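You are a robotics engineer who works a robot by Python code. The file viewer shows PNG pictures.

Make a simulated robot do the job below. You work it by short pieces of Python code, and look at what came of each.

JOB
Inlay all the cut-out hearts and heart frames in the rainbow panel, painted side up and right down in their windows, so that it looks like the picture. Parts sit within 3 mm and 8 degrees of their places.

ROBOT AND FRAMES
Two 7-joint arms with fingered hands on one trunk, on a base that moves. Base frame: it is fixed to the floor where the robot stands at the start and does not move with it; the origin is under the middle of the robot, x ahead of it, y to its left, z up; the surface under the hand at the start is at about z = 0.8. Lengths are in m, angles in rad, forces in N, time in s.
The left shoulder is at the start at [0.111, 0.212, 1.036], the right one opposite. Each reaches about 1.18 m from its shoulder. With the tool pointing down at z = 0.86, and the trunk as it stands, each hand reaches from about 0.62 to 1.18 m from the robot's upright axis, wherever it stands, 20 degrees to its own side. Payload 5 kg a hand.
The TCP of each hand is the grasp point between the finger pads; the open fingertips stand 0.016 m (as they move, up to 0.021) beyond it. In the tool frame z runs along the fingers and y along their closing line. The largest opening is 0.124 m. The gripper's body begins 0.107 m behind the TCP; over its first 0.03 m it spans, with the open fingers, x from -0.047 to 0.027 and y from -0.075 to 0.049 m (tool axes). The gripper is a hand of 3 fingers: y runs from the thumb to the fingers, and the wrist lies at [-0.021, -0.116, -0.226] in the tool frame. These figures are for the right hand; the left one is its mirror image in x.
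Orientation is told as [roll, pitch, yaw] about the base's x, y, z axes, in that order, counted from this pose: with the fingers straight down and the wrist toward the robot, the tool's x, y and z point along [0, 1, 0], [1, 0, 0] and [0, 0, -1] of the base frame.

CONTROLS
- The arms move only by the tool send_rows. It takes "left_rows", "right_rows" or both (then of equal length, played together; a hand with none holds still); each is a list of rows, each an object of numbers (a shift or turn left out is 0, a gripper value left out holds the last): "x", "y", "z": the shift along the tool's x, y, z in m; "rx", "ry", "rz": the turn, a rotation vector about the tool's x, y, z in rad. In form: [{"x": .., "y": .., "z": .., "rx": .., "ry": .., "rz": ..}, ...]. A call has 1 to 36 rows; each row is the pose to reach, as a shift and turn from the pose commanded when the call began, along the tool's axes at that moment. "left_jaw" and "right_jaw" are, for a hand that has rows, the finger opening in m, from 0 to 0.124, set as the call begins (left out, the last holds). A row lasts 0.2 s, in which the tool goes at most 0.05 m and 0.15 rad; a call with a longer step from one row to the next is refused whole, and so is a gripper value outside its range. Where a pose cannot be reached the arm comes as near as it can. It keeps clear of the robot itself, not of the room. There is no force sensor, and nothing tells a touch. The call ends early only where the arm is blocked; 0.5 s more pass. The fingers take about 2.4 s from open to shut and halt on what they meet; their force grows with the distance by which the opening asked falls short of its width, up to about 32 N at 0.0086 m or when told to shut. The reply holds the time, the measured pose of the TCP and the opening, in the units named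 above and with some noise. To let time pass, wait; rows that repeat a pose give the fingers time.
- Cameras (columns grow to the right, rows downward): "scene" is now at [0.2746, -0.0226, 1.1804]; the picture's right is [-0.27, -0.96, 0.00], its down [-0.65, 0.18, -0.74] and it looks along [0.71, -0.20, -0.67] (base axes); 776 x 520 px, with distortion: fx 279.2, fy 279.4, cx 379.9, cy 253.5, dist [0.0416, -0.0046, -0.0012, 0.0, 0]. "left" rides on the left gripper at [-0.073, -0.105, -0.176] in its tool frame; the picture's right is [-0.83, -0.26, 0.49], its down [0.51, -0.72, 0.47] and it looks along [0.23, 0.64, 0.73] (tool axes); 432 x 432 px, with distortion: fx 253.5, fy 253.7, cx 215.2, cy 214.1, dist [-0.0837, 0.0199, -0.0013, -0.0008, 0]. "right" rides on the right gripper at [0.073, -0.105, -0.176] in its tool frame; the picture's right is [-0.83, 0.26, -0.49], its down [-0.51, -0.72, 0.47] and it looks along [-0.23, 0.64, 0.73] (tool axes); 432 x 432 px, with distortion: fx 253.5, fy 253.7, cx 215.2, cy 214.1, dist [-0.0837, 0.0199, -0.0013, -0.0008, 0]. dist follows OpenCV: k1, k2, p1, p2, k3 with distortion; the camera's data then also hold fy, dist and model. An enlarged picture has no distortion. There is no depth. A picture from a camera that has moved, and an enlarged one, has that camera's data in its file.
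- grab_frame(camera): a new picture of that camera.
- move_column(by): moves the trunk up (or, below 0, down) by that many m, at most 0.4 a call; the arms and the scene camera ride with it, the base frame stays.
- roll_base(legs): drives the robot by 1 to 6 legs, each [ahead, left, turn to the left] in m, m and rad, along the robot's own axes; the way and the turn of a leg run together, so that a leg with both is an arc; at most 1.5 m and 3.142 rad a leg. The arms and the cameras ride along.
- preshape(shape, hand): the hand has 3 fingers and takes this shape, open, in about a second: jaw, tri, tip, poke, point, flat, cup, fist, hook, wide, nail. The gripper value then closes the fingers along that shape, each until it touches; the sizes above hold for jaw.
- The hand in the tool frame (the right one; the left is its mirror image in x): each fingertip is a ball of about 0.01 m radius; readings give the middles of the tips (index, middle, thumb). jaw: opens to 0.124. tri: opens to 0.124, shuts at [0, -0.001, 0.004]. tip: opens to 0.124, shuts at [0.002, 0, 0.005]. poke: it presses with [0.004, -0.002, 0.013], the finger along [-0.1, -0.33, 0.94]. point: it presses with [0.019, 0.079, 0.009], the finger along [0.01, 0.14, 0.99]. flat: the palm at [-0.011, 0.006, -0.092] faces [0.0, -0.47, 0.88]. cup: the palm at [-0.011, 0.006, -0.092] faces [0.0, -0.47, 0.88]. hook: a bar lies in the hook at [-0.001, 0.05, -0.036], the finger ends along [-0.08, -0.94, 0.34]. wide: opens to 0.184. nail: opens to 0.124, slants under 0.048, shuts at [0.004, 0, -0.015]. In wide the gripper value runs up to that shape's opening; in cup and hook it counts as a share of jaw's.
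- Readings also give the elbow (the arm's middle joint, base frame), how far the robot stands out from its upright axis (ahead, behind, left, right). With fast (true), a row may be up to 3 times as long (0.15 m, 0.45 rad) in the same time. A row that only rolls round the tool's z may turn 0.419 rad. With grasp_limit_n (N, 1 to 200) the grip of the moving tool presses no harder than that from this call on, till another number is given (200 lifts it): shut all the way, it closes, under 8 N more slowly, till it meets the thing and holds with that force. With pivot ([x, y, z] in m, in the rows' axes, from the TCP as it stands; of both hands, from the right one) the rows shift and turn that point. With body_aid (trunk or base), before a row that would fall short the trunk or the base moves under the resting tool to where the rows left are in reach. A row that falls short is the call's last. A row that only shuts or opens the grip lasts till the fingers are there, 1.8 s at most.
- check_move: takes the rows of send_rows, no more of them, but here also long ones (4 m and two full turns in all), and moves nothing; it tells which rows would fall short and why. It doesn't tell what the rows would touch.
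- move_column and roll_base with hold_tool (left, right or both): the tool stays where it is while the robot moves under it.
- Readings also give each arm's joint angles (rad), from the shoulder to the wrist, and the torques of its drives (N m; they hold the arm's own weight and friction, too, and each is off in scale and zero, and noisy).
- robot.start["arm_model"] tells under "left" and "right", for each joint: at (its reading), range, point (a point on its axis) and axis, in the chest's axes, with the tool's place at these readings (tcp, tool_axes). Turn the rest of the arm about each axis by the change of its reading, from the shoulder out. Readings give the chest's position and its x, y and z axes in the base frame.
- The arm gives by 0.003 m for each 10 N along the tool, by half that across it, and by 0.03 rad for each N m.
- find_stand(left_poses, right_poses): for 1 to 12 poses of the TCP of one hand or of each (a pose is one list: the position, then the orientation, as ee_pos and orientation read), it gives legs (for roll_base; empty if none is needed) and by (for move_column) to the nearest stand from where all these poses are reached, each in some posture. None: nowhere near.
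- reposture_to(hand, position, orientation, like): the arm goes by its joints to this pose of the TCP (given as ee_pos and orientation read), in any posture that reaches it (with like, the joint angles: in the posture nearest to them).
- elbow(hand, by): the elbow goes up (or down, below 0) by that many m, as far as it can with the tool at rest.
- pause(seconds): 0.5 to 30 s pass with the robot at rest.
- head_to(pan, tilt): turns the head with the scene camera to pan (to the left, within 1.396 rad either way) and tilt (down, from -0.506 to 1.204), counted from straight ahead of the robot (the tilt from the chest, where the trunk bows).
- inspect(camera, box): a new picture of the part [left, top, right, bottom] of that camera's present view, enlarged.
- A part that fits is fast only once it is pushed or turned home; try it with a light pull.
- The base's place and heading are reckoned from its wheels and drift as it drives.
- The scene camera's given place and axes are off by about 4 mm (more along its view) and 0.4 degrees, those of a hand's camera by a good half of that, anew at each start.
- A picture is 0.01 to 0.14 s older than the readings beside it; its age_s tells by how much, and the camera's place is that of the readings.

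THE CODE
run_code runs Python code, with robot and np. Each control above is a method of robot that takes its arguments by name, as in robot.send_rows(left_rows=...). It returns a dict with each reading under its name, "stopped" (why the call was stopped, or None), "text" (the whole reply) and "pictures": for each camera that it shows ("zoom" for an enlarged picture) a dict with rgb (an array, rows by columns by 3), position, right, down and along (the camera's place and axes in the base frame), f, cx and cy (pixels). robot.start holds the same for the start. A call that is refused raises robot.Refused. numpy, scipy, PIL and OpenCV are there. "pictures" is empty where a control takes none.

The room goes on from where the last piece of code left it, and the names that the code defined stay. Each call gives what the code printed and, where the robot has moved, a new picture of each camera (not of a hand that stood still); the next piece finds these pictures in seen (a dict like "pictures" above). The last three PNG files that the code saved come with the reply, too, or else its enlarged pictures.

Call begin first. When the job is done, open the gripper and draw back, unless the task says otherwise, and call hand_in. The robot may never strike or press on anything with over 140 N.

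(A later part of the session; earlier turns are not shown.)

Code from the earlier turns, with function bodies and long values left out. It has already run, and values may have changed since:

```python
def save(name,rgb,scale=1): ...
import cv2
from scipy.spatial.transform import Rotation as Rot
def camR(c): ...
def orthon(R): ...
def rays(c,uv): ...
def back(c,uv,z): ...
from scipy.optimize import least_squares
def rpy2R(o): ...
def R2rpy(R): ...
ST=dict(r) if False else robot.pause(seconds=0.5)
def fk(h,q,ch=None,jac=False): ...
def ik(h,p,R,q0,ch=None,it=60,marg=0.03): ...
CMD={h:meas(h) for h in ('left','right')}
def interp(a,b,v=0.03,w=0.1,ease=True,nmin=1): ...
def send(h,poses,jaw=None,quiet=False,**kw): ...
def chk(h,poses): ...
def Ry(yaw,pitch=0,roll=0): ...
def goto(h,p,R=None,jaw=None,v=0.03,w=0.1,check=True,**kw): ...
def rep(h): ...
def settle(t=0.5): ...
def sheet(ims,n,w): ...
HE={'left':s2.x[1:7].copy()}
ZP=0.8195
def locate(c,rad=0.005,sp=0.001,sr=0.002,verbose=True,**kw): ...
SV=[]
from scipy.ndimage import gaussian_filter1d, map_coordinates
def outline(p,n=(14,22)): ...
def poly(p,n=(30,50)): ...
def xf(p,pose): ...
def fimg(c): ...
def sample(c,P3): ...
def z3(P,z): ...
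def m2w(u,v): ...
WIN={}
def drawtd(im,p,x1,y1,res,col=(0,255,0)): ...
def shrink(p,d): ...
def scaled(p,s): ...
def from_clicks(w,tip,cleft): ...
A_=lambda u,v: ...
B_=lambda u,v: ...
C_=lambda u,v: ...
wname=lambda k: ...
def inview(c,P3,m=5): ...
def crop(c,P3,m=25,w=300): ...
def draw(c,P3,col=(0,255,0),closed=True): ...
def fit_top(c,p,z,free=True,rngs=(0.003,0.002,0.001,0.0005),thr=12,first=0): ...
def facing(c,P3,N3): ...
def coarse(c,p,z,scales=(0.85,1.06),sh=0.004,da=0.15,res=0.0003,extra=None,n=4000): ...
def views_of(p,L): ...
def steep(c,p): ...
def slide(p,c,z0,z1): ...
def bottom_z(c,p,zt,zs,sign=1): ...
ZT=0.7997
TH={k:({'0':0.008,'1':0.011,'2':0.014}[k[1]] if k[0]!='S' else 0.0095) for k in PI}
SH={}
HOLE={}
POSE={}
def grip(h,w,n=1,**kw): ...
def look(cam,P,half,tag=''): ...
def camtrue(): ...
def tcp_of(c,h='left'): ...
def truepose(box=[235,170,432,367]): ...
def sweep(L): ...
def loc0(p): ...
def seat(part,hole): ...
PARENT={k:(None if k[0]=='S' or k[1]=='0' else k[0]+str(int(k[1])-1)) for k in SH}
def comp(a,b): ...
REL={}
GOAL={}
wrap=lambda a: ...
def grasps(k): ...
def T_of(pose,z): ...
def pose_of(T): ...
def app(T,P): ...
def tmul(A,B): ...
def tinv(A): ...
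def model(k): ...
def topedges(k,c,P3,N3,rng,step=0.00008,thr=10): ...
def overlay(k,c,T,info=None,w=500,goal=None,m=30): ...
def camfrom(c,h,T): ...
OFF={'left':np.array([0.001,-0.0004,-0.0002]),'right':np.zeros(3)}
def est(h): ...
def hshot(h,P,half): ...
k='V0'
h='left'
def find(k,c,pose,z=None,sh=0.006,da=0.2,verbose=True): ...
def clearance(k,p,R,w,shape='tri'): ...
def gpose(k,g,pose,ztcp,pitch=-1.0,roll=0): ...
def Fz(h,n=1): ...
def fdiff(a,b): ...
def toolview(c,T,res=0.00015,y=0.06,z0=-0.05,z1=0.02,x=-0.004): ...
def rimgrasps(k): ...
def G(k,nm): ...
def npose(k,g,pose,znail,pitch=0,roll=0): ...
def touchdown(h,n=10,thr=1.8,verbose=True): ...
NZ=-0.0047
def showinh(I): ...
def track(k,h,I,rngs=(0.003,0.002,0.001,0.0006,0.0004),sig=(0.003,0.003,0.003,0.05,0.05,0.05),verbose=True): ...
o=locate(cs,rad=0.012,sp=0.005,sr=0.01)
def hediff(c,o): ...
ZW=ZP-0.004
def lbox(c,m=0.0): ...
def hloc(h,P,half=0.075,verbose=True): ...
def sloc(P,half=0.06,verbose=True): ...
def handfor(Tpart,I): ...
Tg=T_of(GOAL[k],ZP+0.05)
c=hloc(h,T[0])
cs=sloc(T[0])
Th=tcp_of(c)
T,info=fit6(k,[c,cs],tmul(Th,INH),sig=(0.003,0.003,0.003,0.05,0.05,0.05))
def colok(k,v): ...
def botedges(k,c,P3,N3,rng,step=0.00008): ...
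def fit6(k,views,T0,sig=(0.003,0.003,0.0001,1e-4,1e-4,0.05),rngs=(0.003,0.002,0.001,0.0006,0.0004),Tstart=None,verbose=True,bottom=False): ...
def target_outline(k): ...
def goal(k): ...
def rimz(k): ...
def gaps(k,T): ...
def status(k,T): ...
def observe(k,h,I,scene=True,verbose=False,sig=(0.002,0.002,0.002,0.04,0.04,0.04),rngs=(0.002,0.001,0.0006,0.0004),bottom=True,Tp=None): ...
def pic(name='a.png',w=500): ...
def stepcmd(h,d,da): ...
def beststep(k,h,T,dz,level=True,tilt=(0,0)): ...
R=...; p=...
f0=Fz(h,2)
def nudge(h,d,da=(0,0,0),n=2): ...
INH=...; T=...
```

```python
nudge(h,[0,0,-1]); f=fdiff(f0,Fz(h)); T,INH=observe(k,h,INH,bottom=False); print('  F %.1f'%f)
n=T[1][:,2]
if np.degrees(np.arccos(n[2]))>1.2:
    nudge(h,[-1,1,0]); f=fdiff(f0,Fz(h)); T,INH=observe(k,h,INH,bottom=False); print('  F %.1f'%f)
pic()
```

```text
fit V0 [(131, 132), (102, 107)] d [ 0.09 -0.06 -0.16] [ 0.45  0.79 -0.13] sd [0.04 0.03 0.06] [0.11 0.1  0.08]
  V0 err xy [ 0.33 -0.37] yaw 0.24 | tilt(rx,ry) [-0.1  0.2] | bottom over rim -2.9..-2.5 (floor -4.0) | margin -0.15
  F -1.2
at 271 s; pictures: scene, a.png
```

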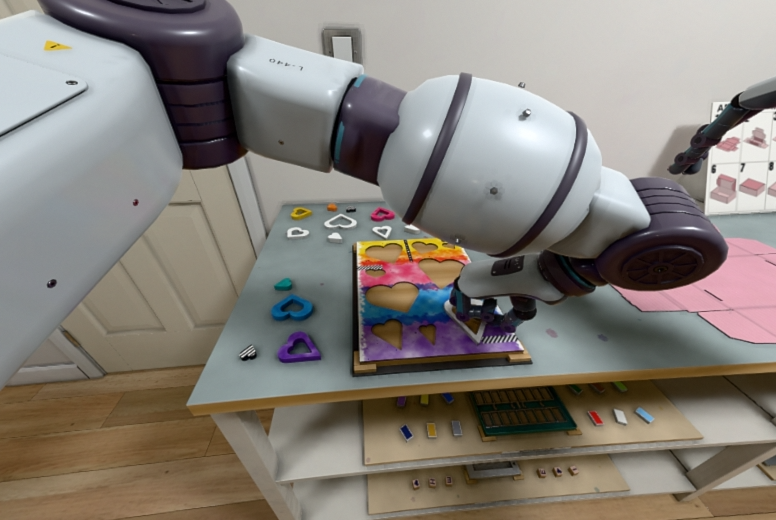

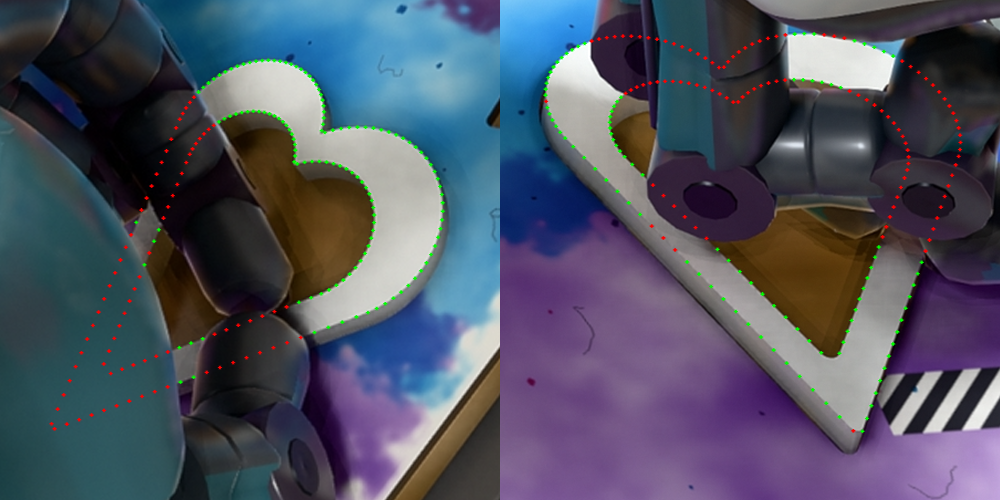

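```python
nudge(h,[0,0,-1]); f=fdiff(f0,Fz(h)); T,INH=observe(k,h,INH,bottom=False); print('  F %.1f'%f)
grip(h,0.010,3); print(ST['left_grip_width'])
goto(h,CMD[h][0]+[0,0,0.025],v=0.005); settle()
T,_=observe(k,h,None,Tp=T,bottom=False); pic()
```

```text
fit V0 [(128, 131), (105, 108)] d [ 0.09 -0.15  0.14] [ 0.13 -0.01 -0.41] sd [0.04 0.03 0.06] [0.11 0.1  0.07]
  V0 err xy [-0.54 -0.46] yaw -0.18 | tilt(rx,ry) [-0.   0.2] | bottom over rim -3.8..-3.5 (floor -4.0) | margin -0.25
  F 0.1
0.0109
fit V0 [(143, 145), (119, 121)] d [ 0.02  0.03 -0.04] [-0.11 -0.09  0.  ] sd [0.03 0.03 0.06] [0.14 0.12 0.07]
  V0 err xy [-0.51 -0.44] yaw -0.18 | tilt(rx,ry) [-0.1  0.1] | bottom over rim -3.9..-3.7 (floor -4.0) | margin -0.22
at 276 s; pictures: scene, left, a.png
```

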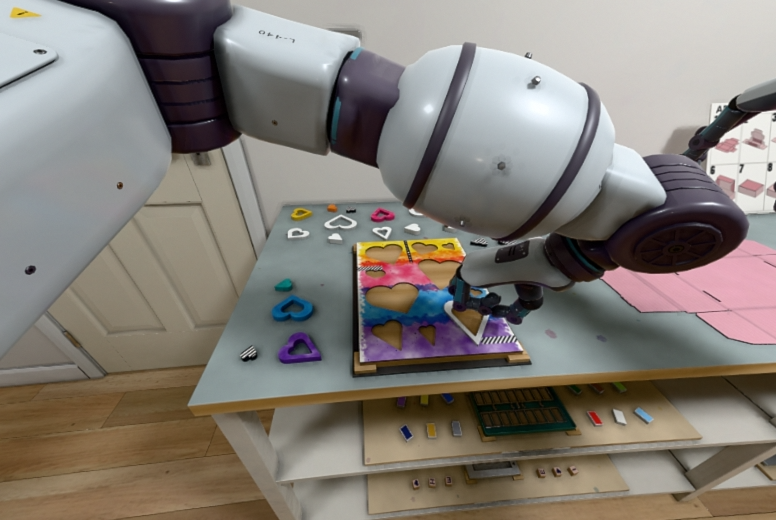

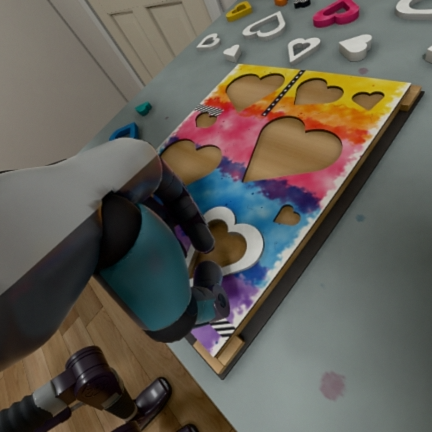

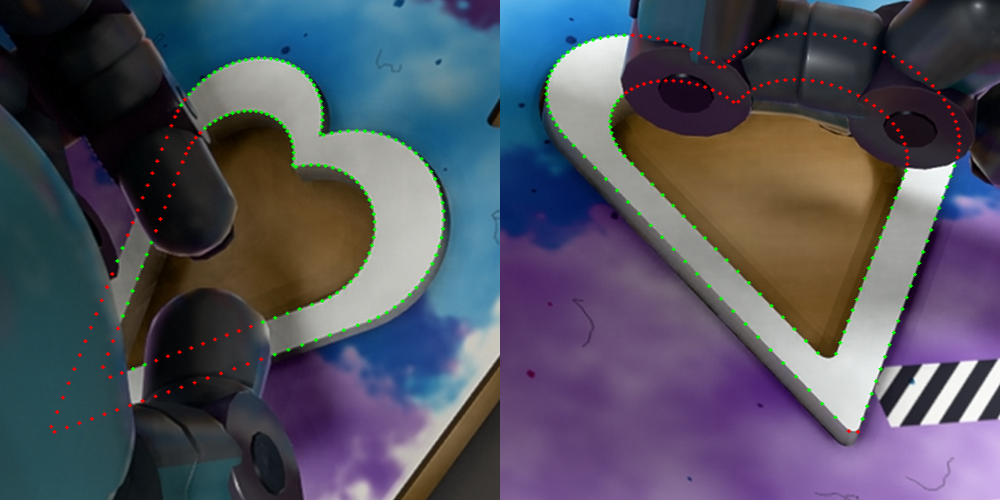

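```python
ZW=ZP-0.0038; DONE=['V0']; POSE['V0']=pose_of(T); T_V0=T
goto(h,CMD[h][0]+[0,0,0.06],v=0.015)
goto(h,[0.78,-0.05,0.95],Ry(-20)); settle()
cs=look('scene',[0.98,-0.38,0.93],0.2); save('a.png',cs['rgb'])
cl=camfrom(dict(robot.inspect(camera='left',box=[130,0,432,302])['pictures']['zoom']),'left',est('left')); save('b.png',cl['rgb'],2)
```

```text
at 281 s; pictures: scene, left, a.png, b.png
```

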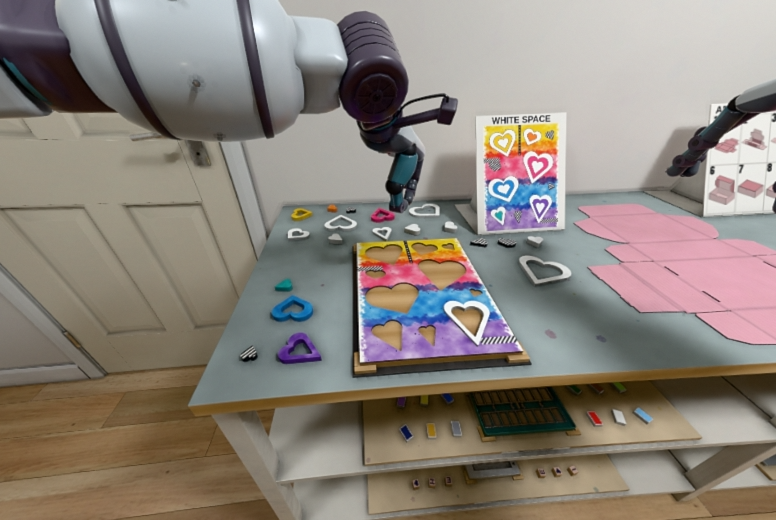

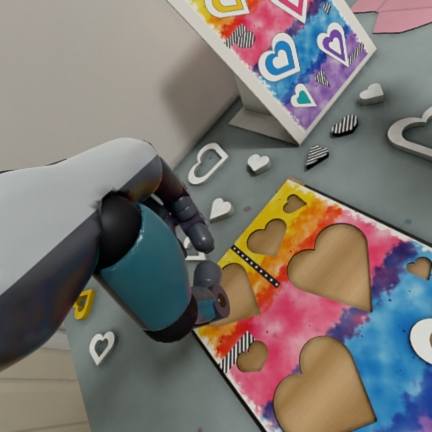

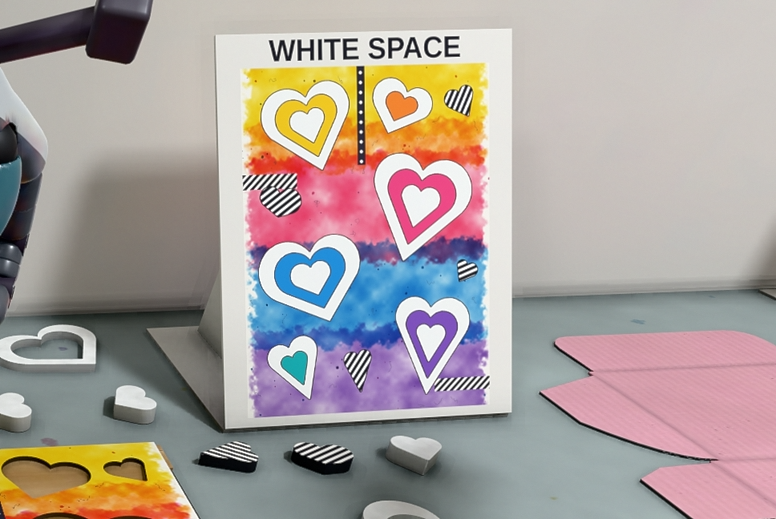

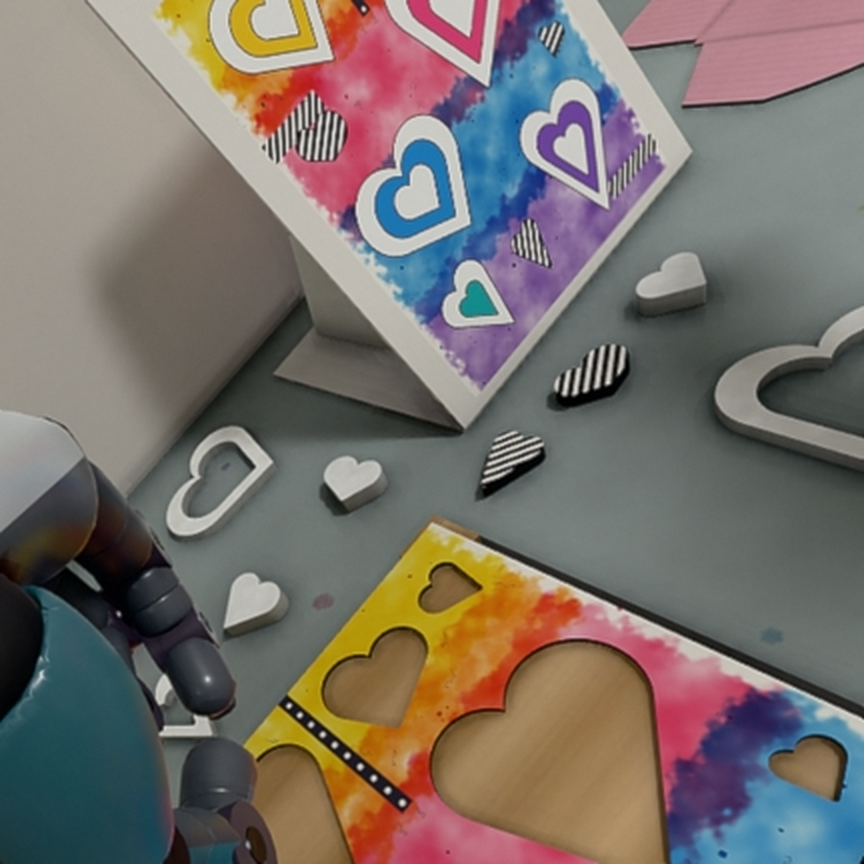

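```python
def tri2(a,ua,b,ub):
    A=np.zeros((3,3));y=np.zeros(3)
    for c,u in ((a,ua),(b,ub)):
        d=rays(c,[u])[0]; M=np.eye(3)-np.outer(d,d); A+=M; y+=M@c['position']
    return np.linalg.solve(A,y)
BL=tri2(cs,(226,429),cl,(466/2,427/2)); BR=tri2(cs,(511,412),cl,(691/2,151/2)); BK=tri2(cs,(146,328),cl,(274/2,374/2)); YT=tri2(cs,(321,170),cl,(332/2,62/2))
n=np.cross(BR-BL,YT-BL); n/=np.linalg.norm(n)
def onplane(c,u):
    d=rays(c,[u])[0]; return c['position']+d*((BL-c['position'])@n)/(d@n)
TL_=onplane(cs,(216,35)); TR_=onplane(cs,(512,28))
print(BL,BR,BK,TL_,TR_)
WALL=np.r_[back(cs,[[20,315],[760,290]],ZT),back(cl,[[130/2,495/2],[300/2,297/2]],ZT),back(SV[2],[[130,330]],ZT)]; print(WALL)
```

```text
[ 0.92044272 -0.26478671  0.80692873] [ 0.9443106  -0.50123069  0.80646254] [ 1.09797418 -0.24185703  0.81098468] [ 1.06912785 -0.25021819  1.06485879] [ 1.09359489 -0.48829988  1.06513453]
[[ 1.15392713 -0.13088286  0.7997    ]
 [ 1.20635896 -0.90625433  0.7997    ]
 [ 1.14367002 -0.09502068  0.7997    ]
 [ 1.16490385 -0.32290916  0.7997    ]
 [ 1.16926518  0.30929013  0.7997    ]]
at 281 s; pictures: none, as the robot has not moved
```

```python
from scipy.spatial import ConvexHull
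CARD=ConvexHull(np.array([[0.917,-0.259,0.8],[0.938,-0.503,0.8],[1.064,-0.246,1.068],[1.088,-0.492,1.068],[1.105,-0.238,0.8],[1.125,-0.49,0.8],[1.105,-0.243,1.068],[1.125,-0.49,1.068]])).equations
def handspheres(w):
    a=w/2
    S=[(-0.003,-a-0.01,-0.0165,0.011),(-0.002,-a-0.04,-0.027,0.014),(0,-a*0.7-0.048,-0.055,0.015),(0,-a*0.4-0.052,-0.085,0.022),(0.005,-0.05,-0.12,0.032),
       (-0.005,a+0.01,-0.0145,0.011),(-0.005,a+0.032,-0.021,0.013),(-0.006,a*0.7+0.05,-0.05,0.014),(-0.008,a*0.3+0.05,-0.075,0.015),(-0.008,0.035,-0.1,0.02),
       (0.018,0.06,-0.06,0.015),(0.018,0.035,-0.1,0.02),(0.008,0.0,-0.125,0.038),(0.012,-0.06,-0.165,0.045),(0.021,-0.116,-0.226,0.062),(-0.078,-0.118,-0.19,0.032),(-0.04,-0.11,-0.19,0.025)]
    return np.array(S)
def envclear(h,p,R,w,q=None):
    S=handspheres(w); 
    if h=='right': S=S*[-1,1,1,1]
    C=p+S[:,:3]@R.T; r=S[:,3]
    if q is not None:
        _,_,_,P=fk(h,q,jac=True); t=np.linspace(0.15,1,6)[:,None]; C=np.r_[C,P[5]+(P[3]-P[5])*t]; r=np.r_[r,[0.075]*6]
    dw=(1.135-0.075*C[:,1]-C[:,0]-r).min(); dc=((C@CARD[:,:3].T+CARD[:,3]).max(1)-r).min()
    return dw,dc
def yawof(R,near=0):
    y=np.degrees(R2rpy(R)[2]); return near+wrap(y-near)
YAW={'left':yawof(CMD['left'][1]),'right':yawof(CMD['right'][1])}
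def ypath(h,p1,R1,y1,v=0.025,w=0.09,start=None):
    p0,Ra,y0=start or (*CMD[h],yawof(CMD[h][1],YAW[h]))
    Rz=lambda y: Rot.from_euler('z',np.radians(y)).as_matrix()
    A=Rz(-y0)@Ra; B=Rz(-y1)@R1; rv=Rot.from_matrix(B@A.T).as_rotvec()
    n=max(np.linalg.norm(p1-p0)/v,(abs(np.radians(y1-y0))+np.linalg.norm(rv))/w,0.5)
    N=int(np.ceil(n))+2; wts=np.ones(N); wts[[1,-2]]=0.7; wts[[0,-1]]=0.3; s=np.cumsum(wts)/wts.sum()
    return [(p0+(p1-p0)*t,Rz(y0+(y1-y0)*t)@Rot.from_rotvec(rv*t).as_matrix()@A) for t in s]
def simpath(h,ps,q,w):
    mw=mc=9
    for p,R in ps:
        q,ok=ik(h,p,R,q,it=60,marg=0.02)
        if not ok: return q,False,mw,mc
        a,b=envclear(h,p,R,w,q); mw=min(mw,a); mc=min(mc,b)
    return q,True,mw,mc
def travel(h,p,R,yaw=None,jaw=None,v=0.025,w=0.09,minclear=0.004):
    p=np.array(p,float); y1=yawof(R,YAW[h] if yaw is None else yaw); ps=ypath(h,p,R,y1,v,w)
    q,ok,mw,mc=simpath(h,ps,np.array(ST[h+'_joint angles']),max(jaw or 0,ST[h+'_grip_width']))
    if min(mw,mc)<minclear: raise RuntimeError('too near wall %.3f card %.3f'%(mw,mc))
    ok2,t=chk(h,ps)
    if not ok2: raise RuntimeError('unreachable (model ok=%s): '%ok+t)
    send(h,ps,jaw); YAW[h]=y1
def options(k,h='left',gs=None,tgt=None):
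    gs=gs or (rimgrasps(k) if k in HOLE else grasps(k)); tg=goal(k) if tgt is None else tgt
    for g in gs:
        w=g['w']+0.008; res=[]
        for pose,z in ((POSE[k],ZT+0.005),(tg,ZP+0.005)):
            p,R=npose(k,g,pose,z); y=yawof(R); out=[]
            for yy in {y,y-360 if y>140 else y}:
                q0,ok=ik(h,np.array([0.8,0,0.87]),Ry(0),[2.55,0.5,-1.8,1.9,1.15,-1.35,1.5] if h=='left' else ST['right_joint angles'])
                q,ok,mw,mc=simpath(h,ypath(h,p,R,yy,0.06,0.25,start=(np.array([0.8,0,0.87]),Ry(0),0)),q0,w); a,b=envclear(h,p,R,w,q if ok else None)
                out.append('%4.0f %s wall%4.0f card%4.0f'%(yy,'OK' if ok else '--',min(a,0.999)*1000,b*1000))
            res.append(' / '.join(out))
        print(k,'%-9s w%.1f'%(g['name'],g['w']*1000),' => '.join(res))
travel('right',[0.55,-0.72,1.05],Ry(-30)); rep('right')
for kk in ('T0','O0','Y0','B0','P0','S1','S2','S3','S4'): options(kk)
```

```text
right p [ 0.5505 -0.7197  1.0516] rpy [  0.1   0.1 -29.7] err mm [0.5 0.3 1.6] deg [ 0.13 -0.01  0.26] w 0.1237 q [1.831, 1.826, -0.737, 1.824, -1.703, 1.415, -2.578] chest [0.0937, -0.0007, 1.0501]
T0 Lthumbin  w6.7  131 -- wall  47 card  87 => -216 OK wall 390 card 231 /  144 -- wall 390 card 231
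T0 Lindexin  w6.7  -49 OK wall 140 card 197 =>  -36 OK wall 485 card 250
T0 Rthumbin  w8.1 -108 OK wall  78 card 151 =>  -95 OK wall 445 card 275
T0 Rindexin  w8.1   72 OK wall 151 card  62 =>   85 -- wall 467 card 275
O0 Lthumbin  w10.2  105 OK wall  66 card 312 =>  121 OK wall 164 card  68
O0 Lindexin  w10.2  -75 OK wall 127 card 419 =>  -59 OK wall 252 card 109
O0 Rthumbin  w8.3 -172 -- wall  25 card 387 => -156 OK wall 140 card 102
O0 Rindexin  w8.3    8 OK wall 131 card 361 =>   24 OK wall 253 card 125
Y0 Lthumbin  w8.5  -42 OK wall  45 card 278 =>  153 -- wall 171 card 124 / -207 OK wall 171 card 124
Y0 Lindexin  w8.5  138 -- wall -49 card 172 =>  -27 OK wall 264 card 222
Y0 Rthumbin  w9.0   53 OK wall  65 card 212 => -112 OK wall 195 card 148
Y0 Rindexin  w9.0 -127 -- wall -40 card 304 =>   68 OK wall 284 card 137
B0 Lthumbin  w9.4  180 -- wall -67 card   3 / -180 -- wall -67 card   3 =>  162 -- wall 323 card 192 / -198 OK wall 323 card 192
B0 Lindexin  w9.4   -0 OK wall  32 card  52 =>  -18 OK wall 413 card 230
B0 Rthumbin  w11.3 -100 -- wall -29 card -18 => -118 OK wall 336 card 225
B0 Rindexin  w11.3   80 -- wall  14 card -58 =>   62 OK wall 436 card 229
P0 Lthumbin  w10.3   90 -- wall 292 card 126 =>  116 OK wall 263 card 119
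P0 Lindexin  w10.3  -90 OK wall 292 card 126 =>  -64 OK wall 349 card 133
P0 Rthumbin  w9.4 -165 -- wall 243 card 107 => -140 OK wall 250 card 120
P0 Rindexin  w9.4   15 OK wall 354 card 125 =>   40 OK wall 361 card 137
S1 Lthumb    w27.2  152 -- wall-118 card 188 / -208 -- wall-118 card 188 =>  -20 OK wall 222 card  52
S1 Lfing     w27.2  -28 OK wall -24 card 282 =>  160 -- wall 131 card  28 / -200 -- wall 131 card  28
S1 Rthumb    w28.6 -105 -- wall -71 card 245 =>   83 OK wall 221 card  69
S1 Rfing     w28.6   75 -- wall  -9 card 159 =>  -97 OK wall 193 card  67
S2 Lthumb    w31.3  -41 OK wall 209 card   3 =>  -35 OK wall 319 card 220
S2 Lfing     w31.3  139 -- wall 115 card -18 =>  145 -- wall 225 card 128 / -215 OK wall 225 card 128
S2 Rthumb    w31.0   10 OK wall 201 card -11 =>   16 OK wall 316 card 255
S2 Rfing     w31.0 -170 -- wall  98 card -20 => -164 OK wall 212 card 228
S3 Lthumb    w21.3 -109 OK wall 431 card 416 =>  -79 OK wall 391 card 197
S3 Lfing     w21.3   71 OK wall 510 card 326 =>  101 OK wall 347 card 193
S3 Rthumb    w20.3   -6 -- wall 481 card 450 =>   23 OK wall 393 card 166
S3 Rfing     w20.3  174 -- wall 388 card 387 / -186 OK wall 388 card 387 => -157 OK wall 284 card 151
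S4 Lthumb    w28.5 -152 -- wall  94 card -25 =>  -56 OK wall 485 card 251
S4 Lfing     w28.5   28 OK wall 200 card   4 =>  124 -- wall 395 card 233
S4 Rthumb    w27.6  -19 OK wall 191 card -14 =>   77 -- wall 483 card 263
S4 Rfing     w27.6  161 -- wall 100 card -18 / -199 -- wall 100 card -18 => -103 OK wall 428 card 261
at 284 s; pictures: scene, right
```

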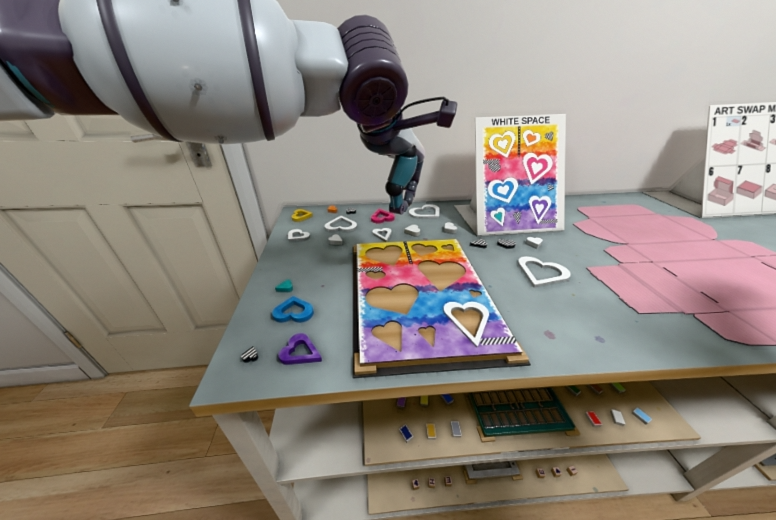

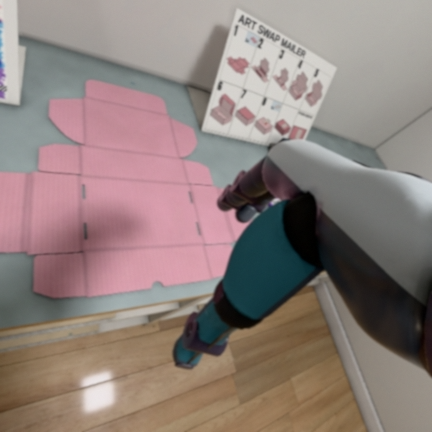

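```python
PANEL=np.array([[0.866,0.058],[0.886,-0.203],[0.545,-0.23],[0.525,0.037]])
def zbase(kk): return ZW if kk in DONE else ZT
def partclear(k,p,R,w,h='left'):
    S=handspheres(w)[[0,1,5,6]]; S[:,3]=[0.0115,0.0125,0.0105,0.0105]; out=[]
    if h=='right': S=S*[-1,1,1,1]
    obs=[(kk,poly(xf(SH[kk],POSE[kk])),zbase(kk)+TH[kk]) for kk in POSE if kk!=k]+[('panel',PANEL,ZP)]
    for s in S:
        b=p+R@s[:3]; best=(9,None)
        for kk,Q,zt in obs:
            d=max(0,-cv2.pointPolygonTest((Q*1000).astype(np.float32),tuple((b[:2]*1000).tolist()),True)/1000)
            dd=np.hypot(d,max(0,b[2]-zt))-s[3]
            if dd<best[0]: best=(dd,kk)
        out.append((round(float(best[0])*1000,1),best[1]))
    return out
CUR={}
def hover(k,g,h='left',yaw=None,extra=0.008,pitch=0,roll=0,zhi=0.075,sh=0.006,da=0.15):
    g=G(k,g) if isinstance(g,str) else g
    w=min(g['w']+extra,0.05); CUR.update(k=k,g=g,h=h,w=w,pitch=pitch,roll=roll)
    p,R=npose(k,g,POSE[k],ZT+TH[k]-0.004,pitch,roll); print('clear',partclear(k,p,R,w,h),np.round(envclear(h,p,R,w),3))
    if CMD[h][0][2]<0.868: goto(h,np.r_[CMD[h][0][:2],0.875],v=0.012)
    travel(h,np.r_[p[:2],ZT+zhi]-OFF[h],R,yaw,jaw=w)
    p,R=npose(k,g,POSE[k],ZT+TH[k]+0.018,pitch,roll); goto(h,p-OFF[h],R,v=0.012); settle()
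    half=np.linalg.norm(poly(SH[k]),axis=1).max()+0.01
    c=hshot(h,np.r_[POSE[k][:2],ZT+TH[k]],max(half,0.03)); T,info=find(k,c,POSE[k],sh=sh,da=da)
    T,info=fit6(k,[c],T,sig=(0.002,0.002,0.0005,1e-3,1e-3,0.02),rngs=(0.0005,0.0004),verbose=False)
    save('a.png',overlay(k,c,T,info[0],w=400))
    dd=pose_of(T)-POSE[k]; print('moved',(dd[:2]*1000).round(1),round(wrap(np.degrees(dd[2])),1),'dz %.1f'%((T[0][2]-ZT)*1000),'inl',info[0][0].sum())
    if info[0][0].sum()<(18 if k[0]=='S' else 35): raise RuntimeError('part not found')
    POSE[k]=pose_of(T); CUR['T']=T
def take(depth=0.004,force=5,touch=True,lift=0.014):
    k,g,h,w=[CUR[a] for a in 'kghw']
    p,R=npose(k,g,POSE[k],ZT+(0.003 if touch else TH[k]-depth),CUR['pitch'],CUR['roll']); goto(h,p-OFF[h],R,v=0.006)
    if touch:
        zt,f0,ok=touchdown(h,n=7)
        if not ok or abs(zt+OFF[h][2]-(ZT+NZ))>0.0022: raise RuntimeError('touch at odd height %.4f'%zt)
        goto(h,np.r_[CMD[h][0][:2],zt+TH[k]-depth],v=0.004)
    else: settle(); f0=Fz(h,2)
    grip(h,0.0,3,grasp_limit_n=force); w1=ST[h+'_grip_width']
    for i in range(6):
        grip(h,None,2); w2=ST[h+'_grip_width']
        if abs(w2-w1)<0.0006: break
        w1=w2
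    print('width',w2,ST[h+'_fingertips'],'F %.1f'%fdiff(f0,Fz(h)))
    I=tmul(tinv(est(h)),CUR['T']); I,c,T,info=track(k,h,I,sig=(0.003,0.003,0.001,0.03,0.03,0.08))
    ims=[overlay(k,c,T,info[0],w=400)]
    for j in range(3):
        goto(h,CMD[h][0]+[0,0,(0.002,0.003,lift-0.005)[j]],v=0.003); settle(0.5 if j<2 else 1.5)
        I,c,T,info=track(k,h,I,sig=(0.003,0.003,0.001,0.08,0.08,0.08),verbose=j==2)
    ims.append(overlay(k,c,T,info[0],w=400)); save('a.png',sheet(ims,2,400)); CUR['I']=I
    print('width',ST[h+'_grip_width'],'part bottom z %.1f'%((T[0][2]-ZT)*1000))
    if info[0][0].sum()<(15 if k[0]=='S' else 30) or T[0][2]-ZT<lift*0.5: raise RuntimeError('not lifted?')
hover('P0','Rindexin'); take()
```

```text
clear [(133.1, 'Y2'), (148.2, 'panel'), (99.7, 'Y2'), (81.6, 'Y2')] [0.354 0.125]
fit P0 [(120, 134)] d [ 0.1   0.16 -0.06] [-0.    0.   -0.01] sd [0.08 0.06 0.09] [0.01 0.01 0.12]
moved [-0.6 -0.4] -0.1 dz -0.5 inl 134
touch [(0.7969, -0.5), (0.7959, -0.2), (0.7949, 0.4), (0.7939, 1.8)]
width 0.0025 [[-0.0064, 0.0101, -0.0136], [0.0131, -0.0035, -0.0698], [-0.0037, -0.0133, -0.0161]] F 0.7
fit P0 [(112, 113)] d [-0.99 -2.72 -0.28] [ 0.24 -0.32 -2.74] sd [0.36 0.19 0.5 ] [0.25 0.24 0.14]
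  inhand [-6.79 31.44 -0.17] [  0.39  -0.11 -52.56]
fit P0 [(111, 111)] d [ 0.12  0.05 -0.15] [ 0.04 -0.03 -0.02] sd [0.41 0.22 0.62] [0.26 0.29 0.15]
  inhand [-7.13 31.29  0.94] [  0.84   2.32 -53.65]
width 0.0024 part bottom z 12.1
at 303 s; pictures: scene, left, a.png
```

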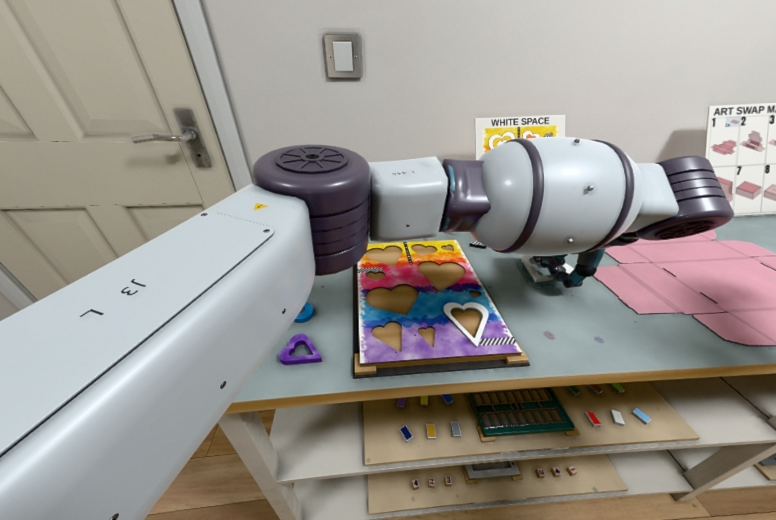

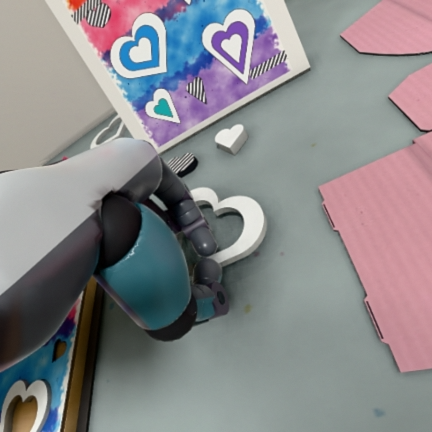

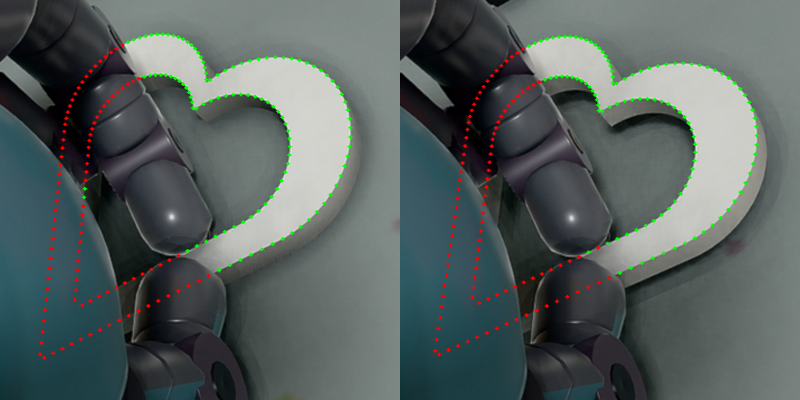

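```python
def carry(yaw=None,z=0.868):
    k,h,I=CUR['k'],CUR['h'],CUR['I']
    goto(h,np.r_[CMD[h][0][:2],z],v=0.008)
    p,R=handfor(T_of(goal(k),rimz(k)+0.014),I); print('put at',p.round(3),np.degrees(R2rpy(R)).round(1))
    travel(h,np.r_[p[:2],max(z,p[2])]-OFF[h],R,yaw,v=0.02,w=0.07); settle()
    I,c,T,info=track(k,h,I)
    if info[0][0].sum()<(15 if k[0]=='S' else 30): save('a.png',overlay(k,c,T,info[0])); raise RuntimeError('lost?')
    p,R=handfor(T_of(goal(k),rimz(k)+0.014),I); goto(h,p-OFF[h],R,v=0.008); settle()
    T,I=observe(k,h,I); CUR.update(I=I,T=T); pic()
def align(n=4,dz=0.002,scene=True):
    k,h,I,T=[CUR[a] for a in 'khIT']
    for it in range(n):
        tl=np.degrees(np.arccos(T[1][2,2])); m,d,da=beststep(k,h,T,dz,level=tl>0.6)
        if it and abs(d[2])<1.5 and tl<1.2 and m<gaps(k,T).min()+0.06: break
        p,R=stepcmd(h,d,da); goto(h,p,R,v=0.005,check=False); settle(); T,I=observe(k,h,I,scene=scene); CUR.update(I=I,T=T)
    pic()
def zb(k,T): return (app(T,z3(outline(SH[k])[0],0))[:,2]-rimz(k))*1000
def lower(n=8,scene=True,f0=None):
    k,h,I,T=[CUR[a] for a in 'khIT']; CUR['f0']=f0=f0 or Fz(h,2); floor=(ZW-rimz(k))*1000; R_0=T[1]
    for i in range(n):
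        z=zb(k,T); st=2 if z.max()<-2.5 and z.min()-floor>2.6 else 1
        nudge(h,[0,0,-st]); f=fdiff(f0,Fz(h)); T,I=observe(k,h,I,bottom=False,scene=scene); CUR.update(I=I,T=T); z=zb(k,T); print('  F %.1f'%f)
        if z.max()<floor+0.9: print('SEATED'); pic(); return True
        if f>2.2 or (z.max()>-1.6 and z.max()-z.min()>2.2): break
    pic(); print('in' if z.max()<-2 else 'NOT IN'); return z.max()<-2
def release(extra=0.008):
    k,h,I,T=[CUR[a] for a in 'khIT']
    grip(h,max(ST[h+'_grip_width'],CUR['g']['w']-0.006)+extra,3)
    goto(h,CMD[h][0]+[0,0,0.004],v=0.002); goto(h,CMD[h][0]+[0,0,0.024],v=0.008); settle()
    T,_=observe(k,h,None,Tp=T_of(pose_of(T),ZW),bottom=False,sig=(0.002,0.002,0.003,0.05,0.05,0.04),rngs=(0.003,0.002,0.001,0.0006,0.0004)); pic(w=400); CUR['T']=T
    POSE[k]=pose_of(T); z=zb(k,T)-(ZW-rimz(k))*1000
    if z.max()<0.8:
        if k not in DONE: DONE.append(k)
        print('DONE',k,len(DONE))
    else: print('NOT DOWN',z.max())
carry(); align()
if lower(): release()
```

```text
put at [ 0.723 -0.152  0.834] [-2.4 -0.7 44.3]
fit P0 [(113, 113)] d [ 1.24 -1.74 -0.93] [ 8.41  4.88 -2.49] sd [0.31 0.43 0.75] [0.31 0.38 0.17]
  inhand [-7.93 31.3   1.8 ] [  8.15   8.68 -55.65]
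fit P0 [(114, 114), (67, 69), (24, 24), (30, 30)] d [-0.26 -0.22  0.59] [-0.03  0.3  -0.12] sd [0.06 0.03 0.07] [0.09 0.08 0.09]
  P0 err xy [-0.57 -0.66] yaw -0.27 | tilt(rx,ry) [-0.2  0.5] | bottom over rim 14.6..15.5 (floor -3.8) | margin -0.53
  step [  1.   0. -13.] [0.  0.  0.5] -> margin -0.07
fit P0 [(115, 115), (82, 83), (20, 20), (21, 22)] d [-0.02 -0.02 -0.01] [0.03 0.07 0.03] sd [0.05 0.03 0.07] [0.08 0.08 0.08]
  P0 err xy [ 1.24 -0.35] yaw 0.26 | tilt(rx,ry) [-0.2  0.1] | bottom over rim 2.1..2.5 (floor -3.8) | margin -0.88
  step [-1.  0.  0.] [0. 0. 0.] -> margin 0.01
fit P0 [(113, 115), (85, 86), (19, 19), (21, 22)] d [ 0.04  0.04 -0.09] [ 0.   -0.06  0.02] sd [0.05 0.03 0.06] [0.08 0.08 0.07]
  P0 err xy [ 0.25 -0.35] yaw 0.28 | tilt(rx,ry) [-0.2  0.1] | bottom over rim 2.1..2.4 (floor -3.8) | margin 0.00
  step [0. 0. 0.] [0. 0. 0.] -> margin 0.00
fit P0 [(114, 115), (83, 84)] d [-0.02 -0.05  0.15] [ 0.02  0.16 -0.01] sd [0.05 0.03 0.07] [0.08 0.08 0.08]
  P0 err xy [ 0.13 -0.32] yaw 0.26 | tilt(rx,ry) [-0.2  0.1] | bottom over rim 1.0..1.3 (floor -3.8) | margin 0.10
  F -0.3
fit P0 [(113, 114), (86, 87)] d [-0.    0.01 -0.05] [-0.02 -0.08 -0.02] sd [0.05 0.03 0.07] [0.08 0.08 0.08]
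  P0 err xy [ 0.16 -0.33] yaw 0.25 | tilt(rx,ry) [-0.2  0.1] | bottom over rim -0.1..0.2 (floor -3.8) | margin 0.08
  F -0.3
fit P0 [(114, 114), (87, 89)] d [-0.04 -0.05  0.12] [-0.02  0.06  0.  ] sd [0.05 0.03 0.07] [0.08 0.08 0.08]
  P0 err xy [ 0.24 -0.37] yaw 0.25 | tilt(rx,ry) [-0.2  0.1] | bottom over rim -0.1..0.2 (floor -3.8) | margin -0.01
  F 0.4
fit P0 [(114, 114), (86, 87)] d [ 0.17 -0.02 -0.15] [ 0.13 -0.18 -0.24] sd [0.05 0.03 0.07] [0.08 0.08 0.08]
  P0 err xy [-0.42 -0.4 ] yaw 0.00 | tilt(rx,ry) [-0.1  0. ] | bottom over rim -1.4..-1.2 (floor -3.8) | margin -0.13
  F 0.1
fit P0 [(112, 112), (88, 89)] d [-0.05 -0.06 -0.04] [-0.04  0.43 -0.21] sd [0.05 0.03 0.07] [0.08 0.08 0.08]
  P0 err xy [-0.37 -0.34] yaw -0.20 | tilt(rx,ry) [-0.1  0.4] | bottom over rim -3.0..-2.2 (floor -3.8) | margin -0.13
  F -0.3
fit P0 [(111, 112), (89, 90)] d [-0.13  0.01  0.09] [ 0.12 -0.03  0.13] sd [0.05 0.03 0.07] [0.08 0.08 0.08]
  P0 err xy [-0.44 -0.31] yaw -0.06 | tilt(rx,ry) [0.  0.4] | bottom over rim -3.9..-3.2 (floor -3.8) | margin -0.11
  F -0.2
SEATED
fit P0 [(126, 128), (143, 143)] d [-0.03  0.04 -0.04] [-0.   -0.03  0.02] sd [0.05 0.03 0.06] [0.09 0.06 0.07]
  P0 err xy [-0.47 -0.27] yaw -0.04 | tilt(rx,ry) [-0. -0.] | bottom over rim -3.9..-3.8 (floor -3.8) | margin -0.10
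DONE P0 2
at 322 s; pictures: scene, left, a.png
```

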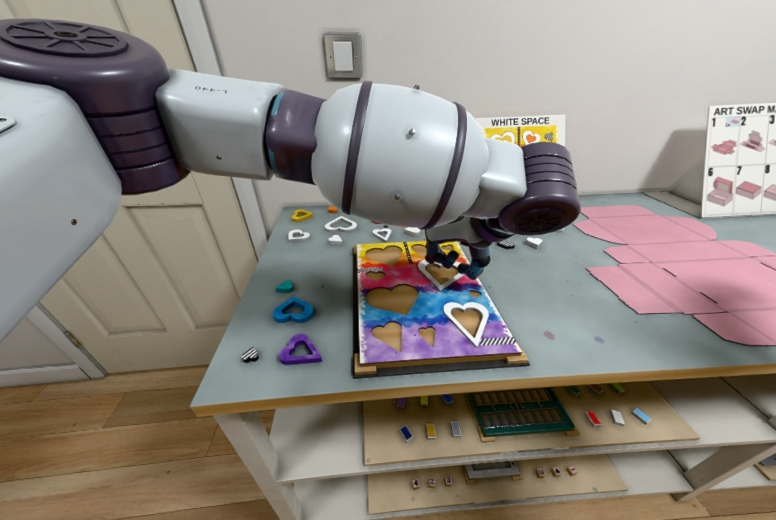

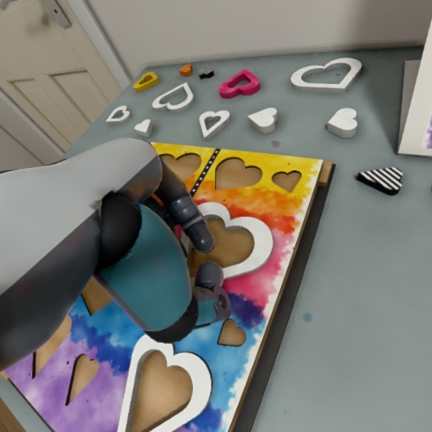

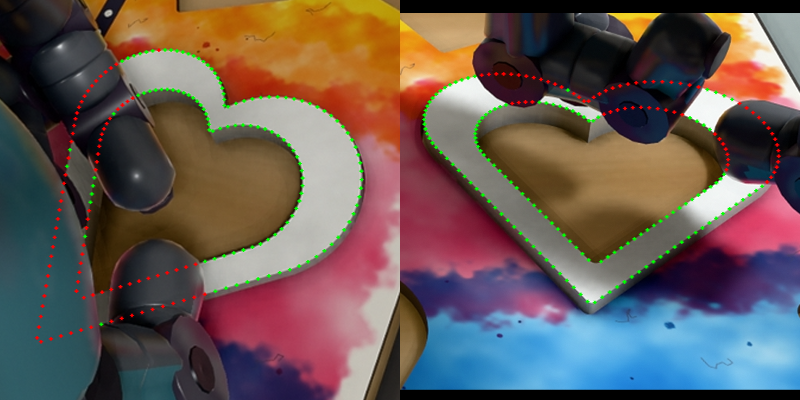

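```python
hover('O0','Rindexin'); take(force=8)
carry(); align()
if lower(): release()
```

```text
clear [(69.9, 'V2'), (72.3, 'V2'), (63.8, 'Y0'), (53.5, 'Y1')] [0.131 0.361]
fit O0 [(107, 145)] d [0.04 0.   0.07] [ 0.   -0.    0.11] sd [0.08 0.06 0.1 ] [0.01 0.01 0.25]
moved [ 0.1 -0.9] -0.2 dz 1.0 inl 143
touch [(0.7965, 1.7), (0.7955, 2.7)]
width 0.0008 [[-0.0056, 0.0099, -0.0132], [0.0115, -0.003, -0.0702], [-0.0018, -0.0145, -0.016]] F -9.1
fit O0 [(109, 115)] d [-2.3  -2.39  0.31] [-0.82  0.23 -6.28] sd [0.31 0.21 0.42] [0.3  0.35 0.25]
  inhand [-4.18 14.61  0.11] [ -0.8  -0.2 -40.9]
fit O0 [(89, 99)] d [ 0.01 -0.04  0.03] [0.12 0.08 0.04] sd [0.33 0.22 0.44] [0.35 0.4  0.26]
  inhand [-4.28 14.45 -0.09] [ -0.87  -0.11 -40.91]
width 0.0008 part bottom z 15.5
put at [ 0.824 -0.113  0.833] [ 0.7 -0.5 30.2]
fit O0 [(61, 71)] d [ 1.36  2.23 -2.87] [-0.53 -1.81  3.45] sd [0.43 0.67 0.86] [0.8  0.52 0.43]
  inhand [-3.26 16.91  2.81] [ -1.12  -1.92 -37.43]
fit O0 [(78, 86), (6, 6), (11, 11), (0, 0)] d [-0.42 -0.78  1.24] [ 1.03  0.6  -0.65] sd [0.12 0.13 0.2 ] [0.31 0.43 0.4 ]
  O0 err xy [-0.48 -1.1 ] yaw -0.42 | tilt(rx,ry) [1.  0.7] | bottom over rim 14.9..16.1 (floor -3.8) | margin -0.71
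  step [  0.   1. -14.] [-1.   0.   0.5] -> margin 0.11
fit O0 [(75, 80), (6, 6), (4, 4), (0, 0)] d [-0.15 -0.18  0.28] [ 0.07  0.18 -0.01] sd [0.13 0.13 0.22] [0.33 0.43 0.39]
  O0 err xy [-0.76  0.19] yaw -0.32 | tilt(rx,ry) [0.3 0.5] | bottom over rim 1.2..1.8 (floor -3.8) | margin -0.16
  step [1. 0. 1.] [0. 0. 0.] -> margin 0.28
fit O0 [(78, 80), (5, 5), (2, 2), (0, 0)] d [-0.02  0.22 -0.11] [0.68 0.21 0.62] sd [0.13 0.14 0.24] [0.36 0.43 0.36]
  O0 err xy [0.15 0.31] yaw 0.25 | tilt(rx,ry) [1.3 0.5] | bottom over rim 2.1..3.5 (floor -3.8) | margin 0.17
  step [ 0.  0. -1.] [-1.5  0.  -0.5] -> margin 0.34
fit O0 [(79, 81), (6, 6), (7, 8), (0, 0)] d [-0.05 -1.08  0.25] [ 0.39  0.76 -3.83] sd [0.15 0.14 0.23] [0.4  0.43 0.38]
  O0 err xy [ 0.41 -0.5 ] yaw -3.62 | tilt(rx,ry) [0.3 0.6] | bottom over rim 1.9..2.5 (floor -3.8) | margin -0.80
  step [0. 0. 0.] [-0.5 -0.5  3. ] -> margin 0.19
fit O0 [(76, 80), (6, 6), (4, 4), (0, 0)] d [-0.19 -0.22  0.43] [-0.15  0.23 -0.16] sd [0.12 0.12 0.25] [0.4  0.43 0.28]
  O0 err xy [0.07 0.33] yaw -0.92 | tilt(rx,ry) [-0.4 -0.1] | bottom over rim 2.2..2.6 (floor -3.8) | margin 0.06
fit O0 [(75, 77), (8, 10)] d [ 0.23  0.26 -0.42] [ 0.14 -0.15 -0.03] sd [0.12 0.12 0.26] [0.45 0.47 0.31]
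  O0 err xy [0.05 0.52] yaw -0.93 | tilt(rx,ry) [-0.1 -0. ] | bottom over rim 1.4..1.6 (floor -3.8) | margin -0.11
  F -0.3
fit O0 [(76, 79), (10, 10)] d [ 0.05  0.08 -0.24] [-0.14 -0.19  0.1 ] sd [0.13 0.12 0.28] [0.46 0.48 0.33]
  O0 err xy [-0.82  0.52] yaw -0.81 | tilt(rx,ry) [ 0.1 -0.2] | bottom over rim 0.2..0.5 (floor -3.8) | margin -0.52
  F -0.1
fit O0 [(77, 81), (8, 8)] d [-0.27 -0.42  0.62] [ 0.79  0.74 -0.03] sd [0.12 0.13 0.32] [0.5  0.49 0.28]
  O0 err xy [-0.71  0.46] yaw -0.95 | tilt(rx,ry) [0.5 0.2] | bottom over rim -0.9..-0.4 (floor -3.8) | margin -0.46
  F 0.4
fit O0 [(82, 84), (6, 7)] d [ 0.27  0.33 -0.7 ] [ 0.86 -0.18  0.08] sd [0.1  0.11 0.21] [0.35 0.4  0.27]
  O0 err xy [0.24 0.65] yaw -0.82 | tilt(rx,ry) [1.3 0.3] | bottom over rim -2.4..-1.1 (floor -3.8) | margin -0.10
  F 0.3
fit O0 [(85, 88), (10, 10)] d [-0.09 -0.22  0.38] [ 1.87  0.52 -0.04] sd [0.09 0.1  0.19] [0.35 0.4  0.26]
  O0 err xy [0.15 0.52] yaw -0.73 | tilt(rx,ry) [3.1 0.9] | bottom over rim -3.9..-0.6 (floor -3.8) | margin 0.03
  F 1.1
NOT IN
at 360 s; pictures: scene, left, a.png
```

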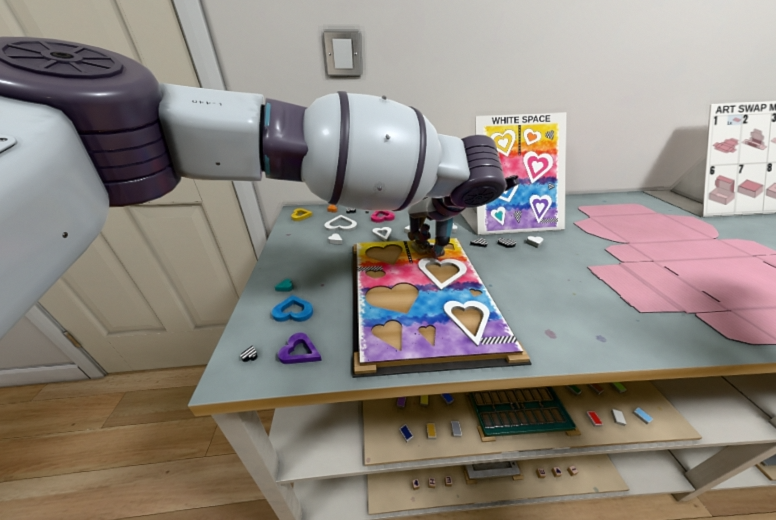

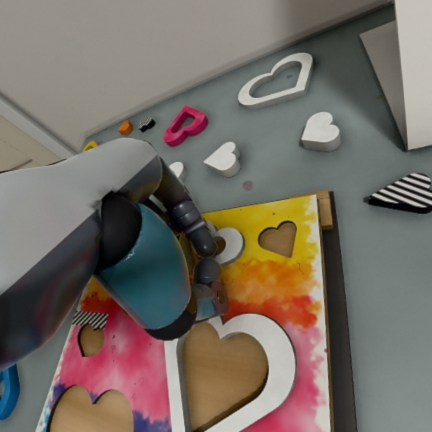

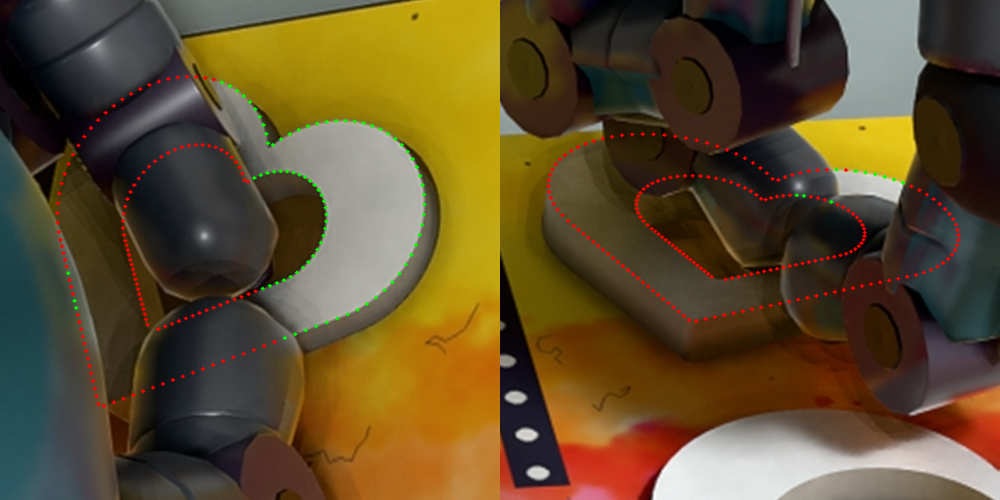

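```python
_colok0=colok
def colok(k,v,loose=False):
    if loose and (k[0]!='S' and k[1] in '02'):
        mx=v.max(-1)+1e-6; mn=v.min(-1); return (mn/mx>0.55)&(mx>38)
    if loose and k[0]!='S': return _colok0(k,v*1.8)
    return _colok0(k,v)
def topedges(k,c,P3,N3,rng,step=0.00008,thr=10):
    s=np.arange(-rng-0.001,rng+0.0007,step)
    v,ok=sample(c,P3[:,None,:]+s[None,:,None]*N3[:,None,:])
    vs=gaussian_filter1d(v,1.5,axis=1); dv=gaussian_filter1d(v,2,axis=1,order=1)*(0.0005/step); g=np.linalg.norm(dv,axis=2)
    pk=np.zeros_like(g,bool); pk[:,1:-1]=(g[:,1:-1]>=g[:,2:])&(g[:,1:-1]>g[:,:-2]); pk&=(np.abs(s)<=rng)[None]&(g>thr)
    co=colok(k,vs,rng<=0.001); pk&=np.roll(co,7,axis=1)&np.roll(co,11,axis=1)
    white=k[0]=='S' or k[1] in '02'
    if white: pk&=(np.roll(vs.min(2),-5,axis=1)<0.9*np.roll(vs.min(2),7,axis=1))
    pk&=g>0.25*(g*pk).max(1,keepdims=True)
    sc=np.where(pk,-s[None]+1,-9); kk=sc.argmax(1).clip(1,len(s)-2); i=np.arange(len(kk)); good=pk[i,kk]&ok.all(1)
    a,b,d=g[i,kk-1],g[i,kk],g[i,kk+1]; off=s[kk]+step*np.clip(0.5*(a-d)/(a-2*b+d-1e-9),-1,1)
    return off,good
def step(d,da=(0,0,0),scene=True):
    k,h,I=CUR['k'],CUR['h'],CUR['I']
    nudge(h,d,da); f=fdiff(CUR['f0'],Fz(h)); T,I=observe(k,h,I,bottom=False,scene=scene); CUR.update(I=I,T=T); print('  F %.1f'%f); pic(w=400)
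step([0,0,0]); step([0,-1,0])
```

```text
fit O0 [(87, 91), (34, 36)] d [-0.11 -0.17  0.36] [ 0.3   0.37 -0.11] sd [0.07 0.06 0.09] [0.28 0.25 0.23]
  O0 err xy [0.22 0.51] yaw -1.06 | tilt(rx,ry) [3.3 0.8] | bottom over rim -4.0..-0.5 (floor -3.8) | margin -0.03
  F 1.2
fit O0 [(86, 96), (42, 42)] d [ 0.26  0.56 -0.71] [-0.61 -0.86  0.41] sd [0.07 0.06 0.08] [0.26 0.24 0.23]
  O0 err xy [-0.58  0.14] yaw -0.26 | tilt(rx,ry) [2.9 0.8] | bottom over rim -3.7..-0.6 (floor -3.8) | margin 0.01
  F 0.9
at 361 s; pictures: scene, a.png
```

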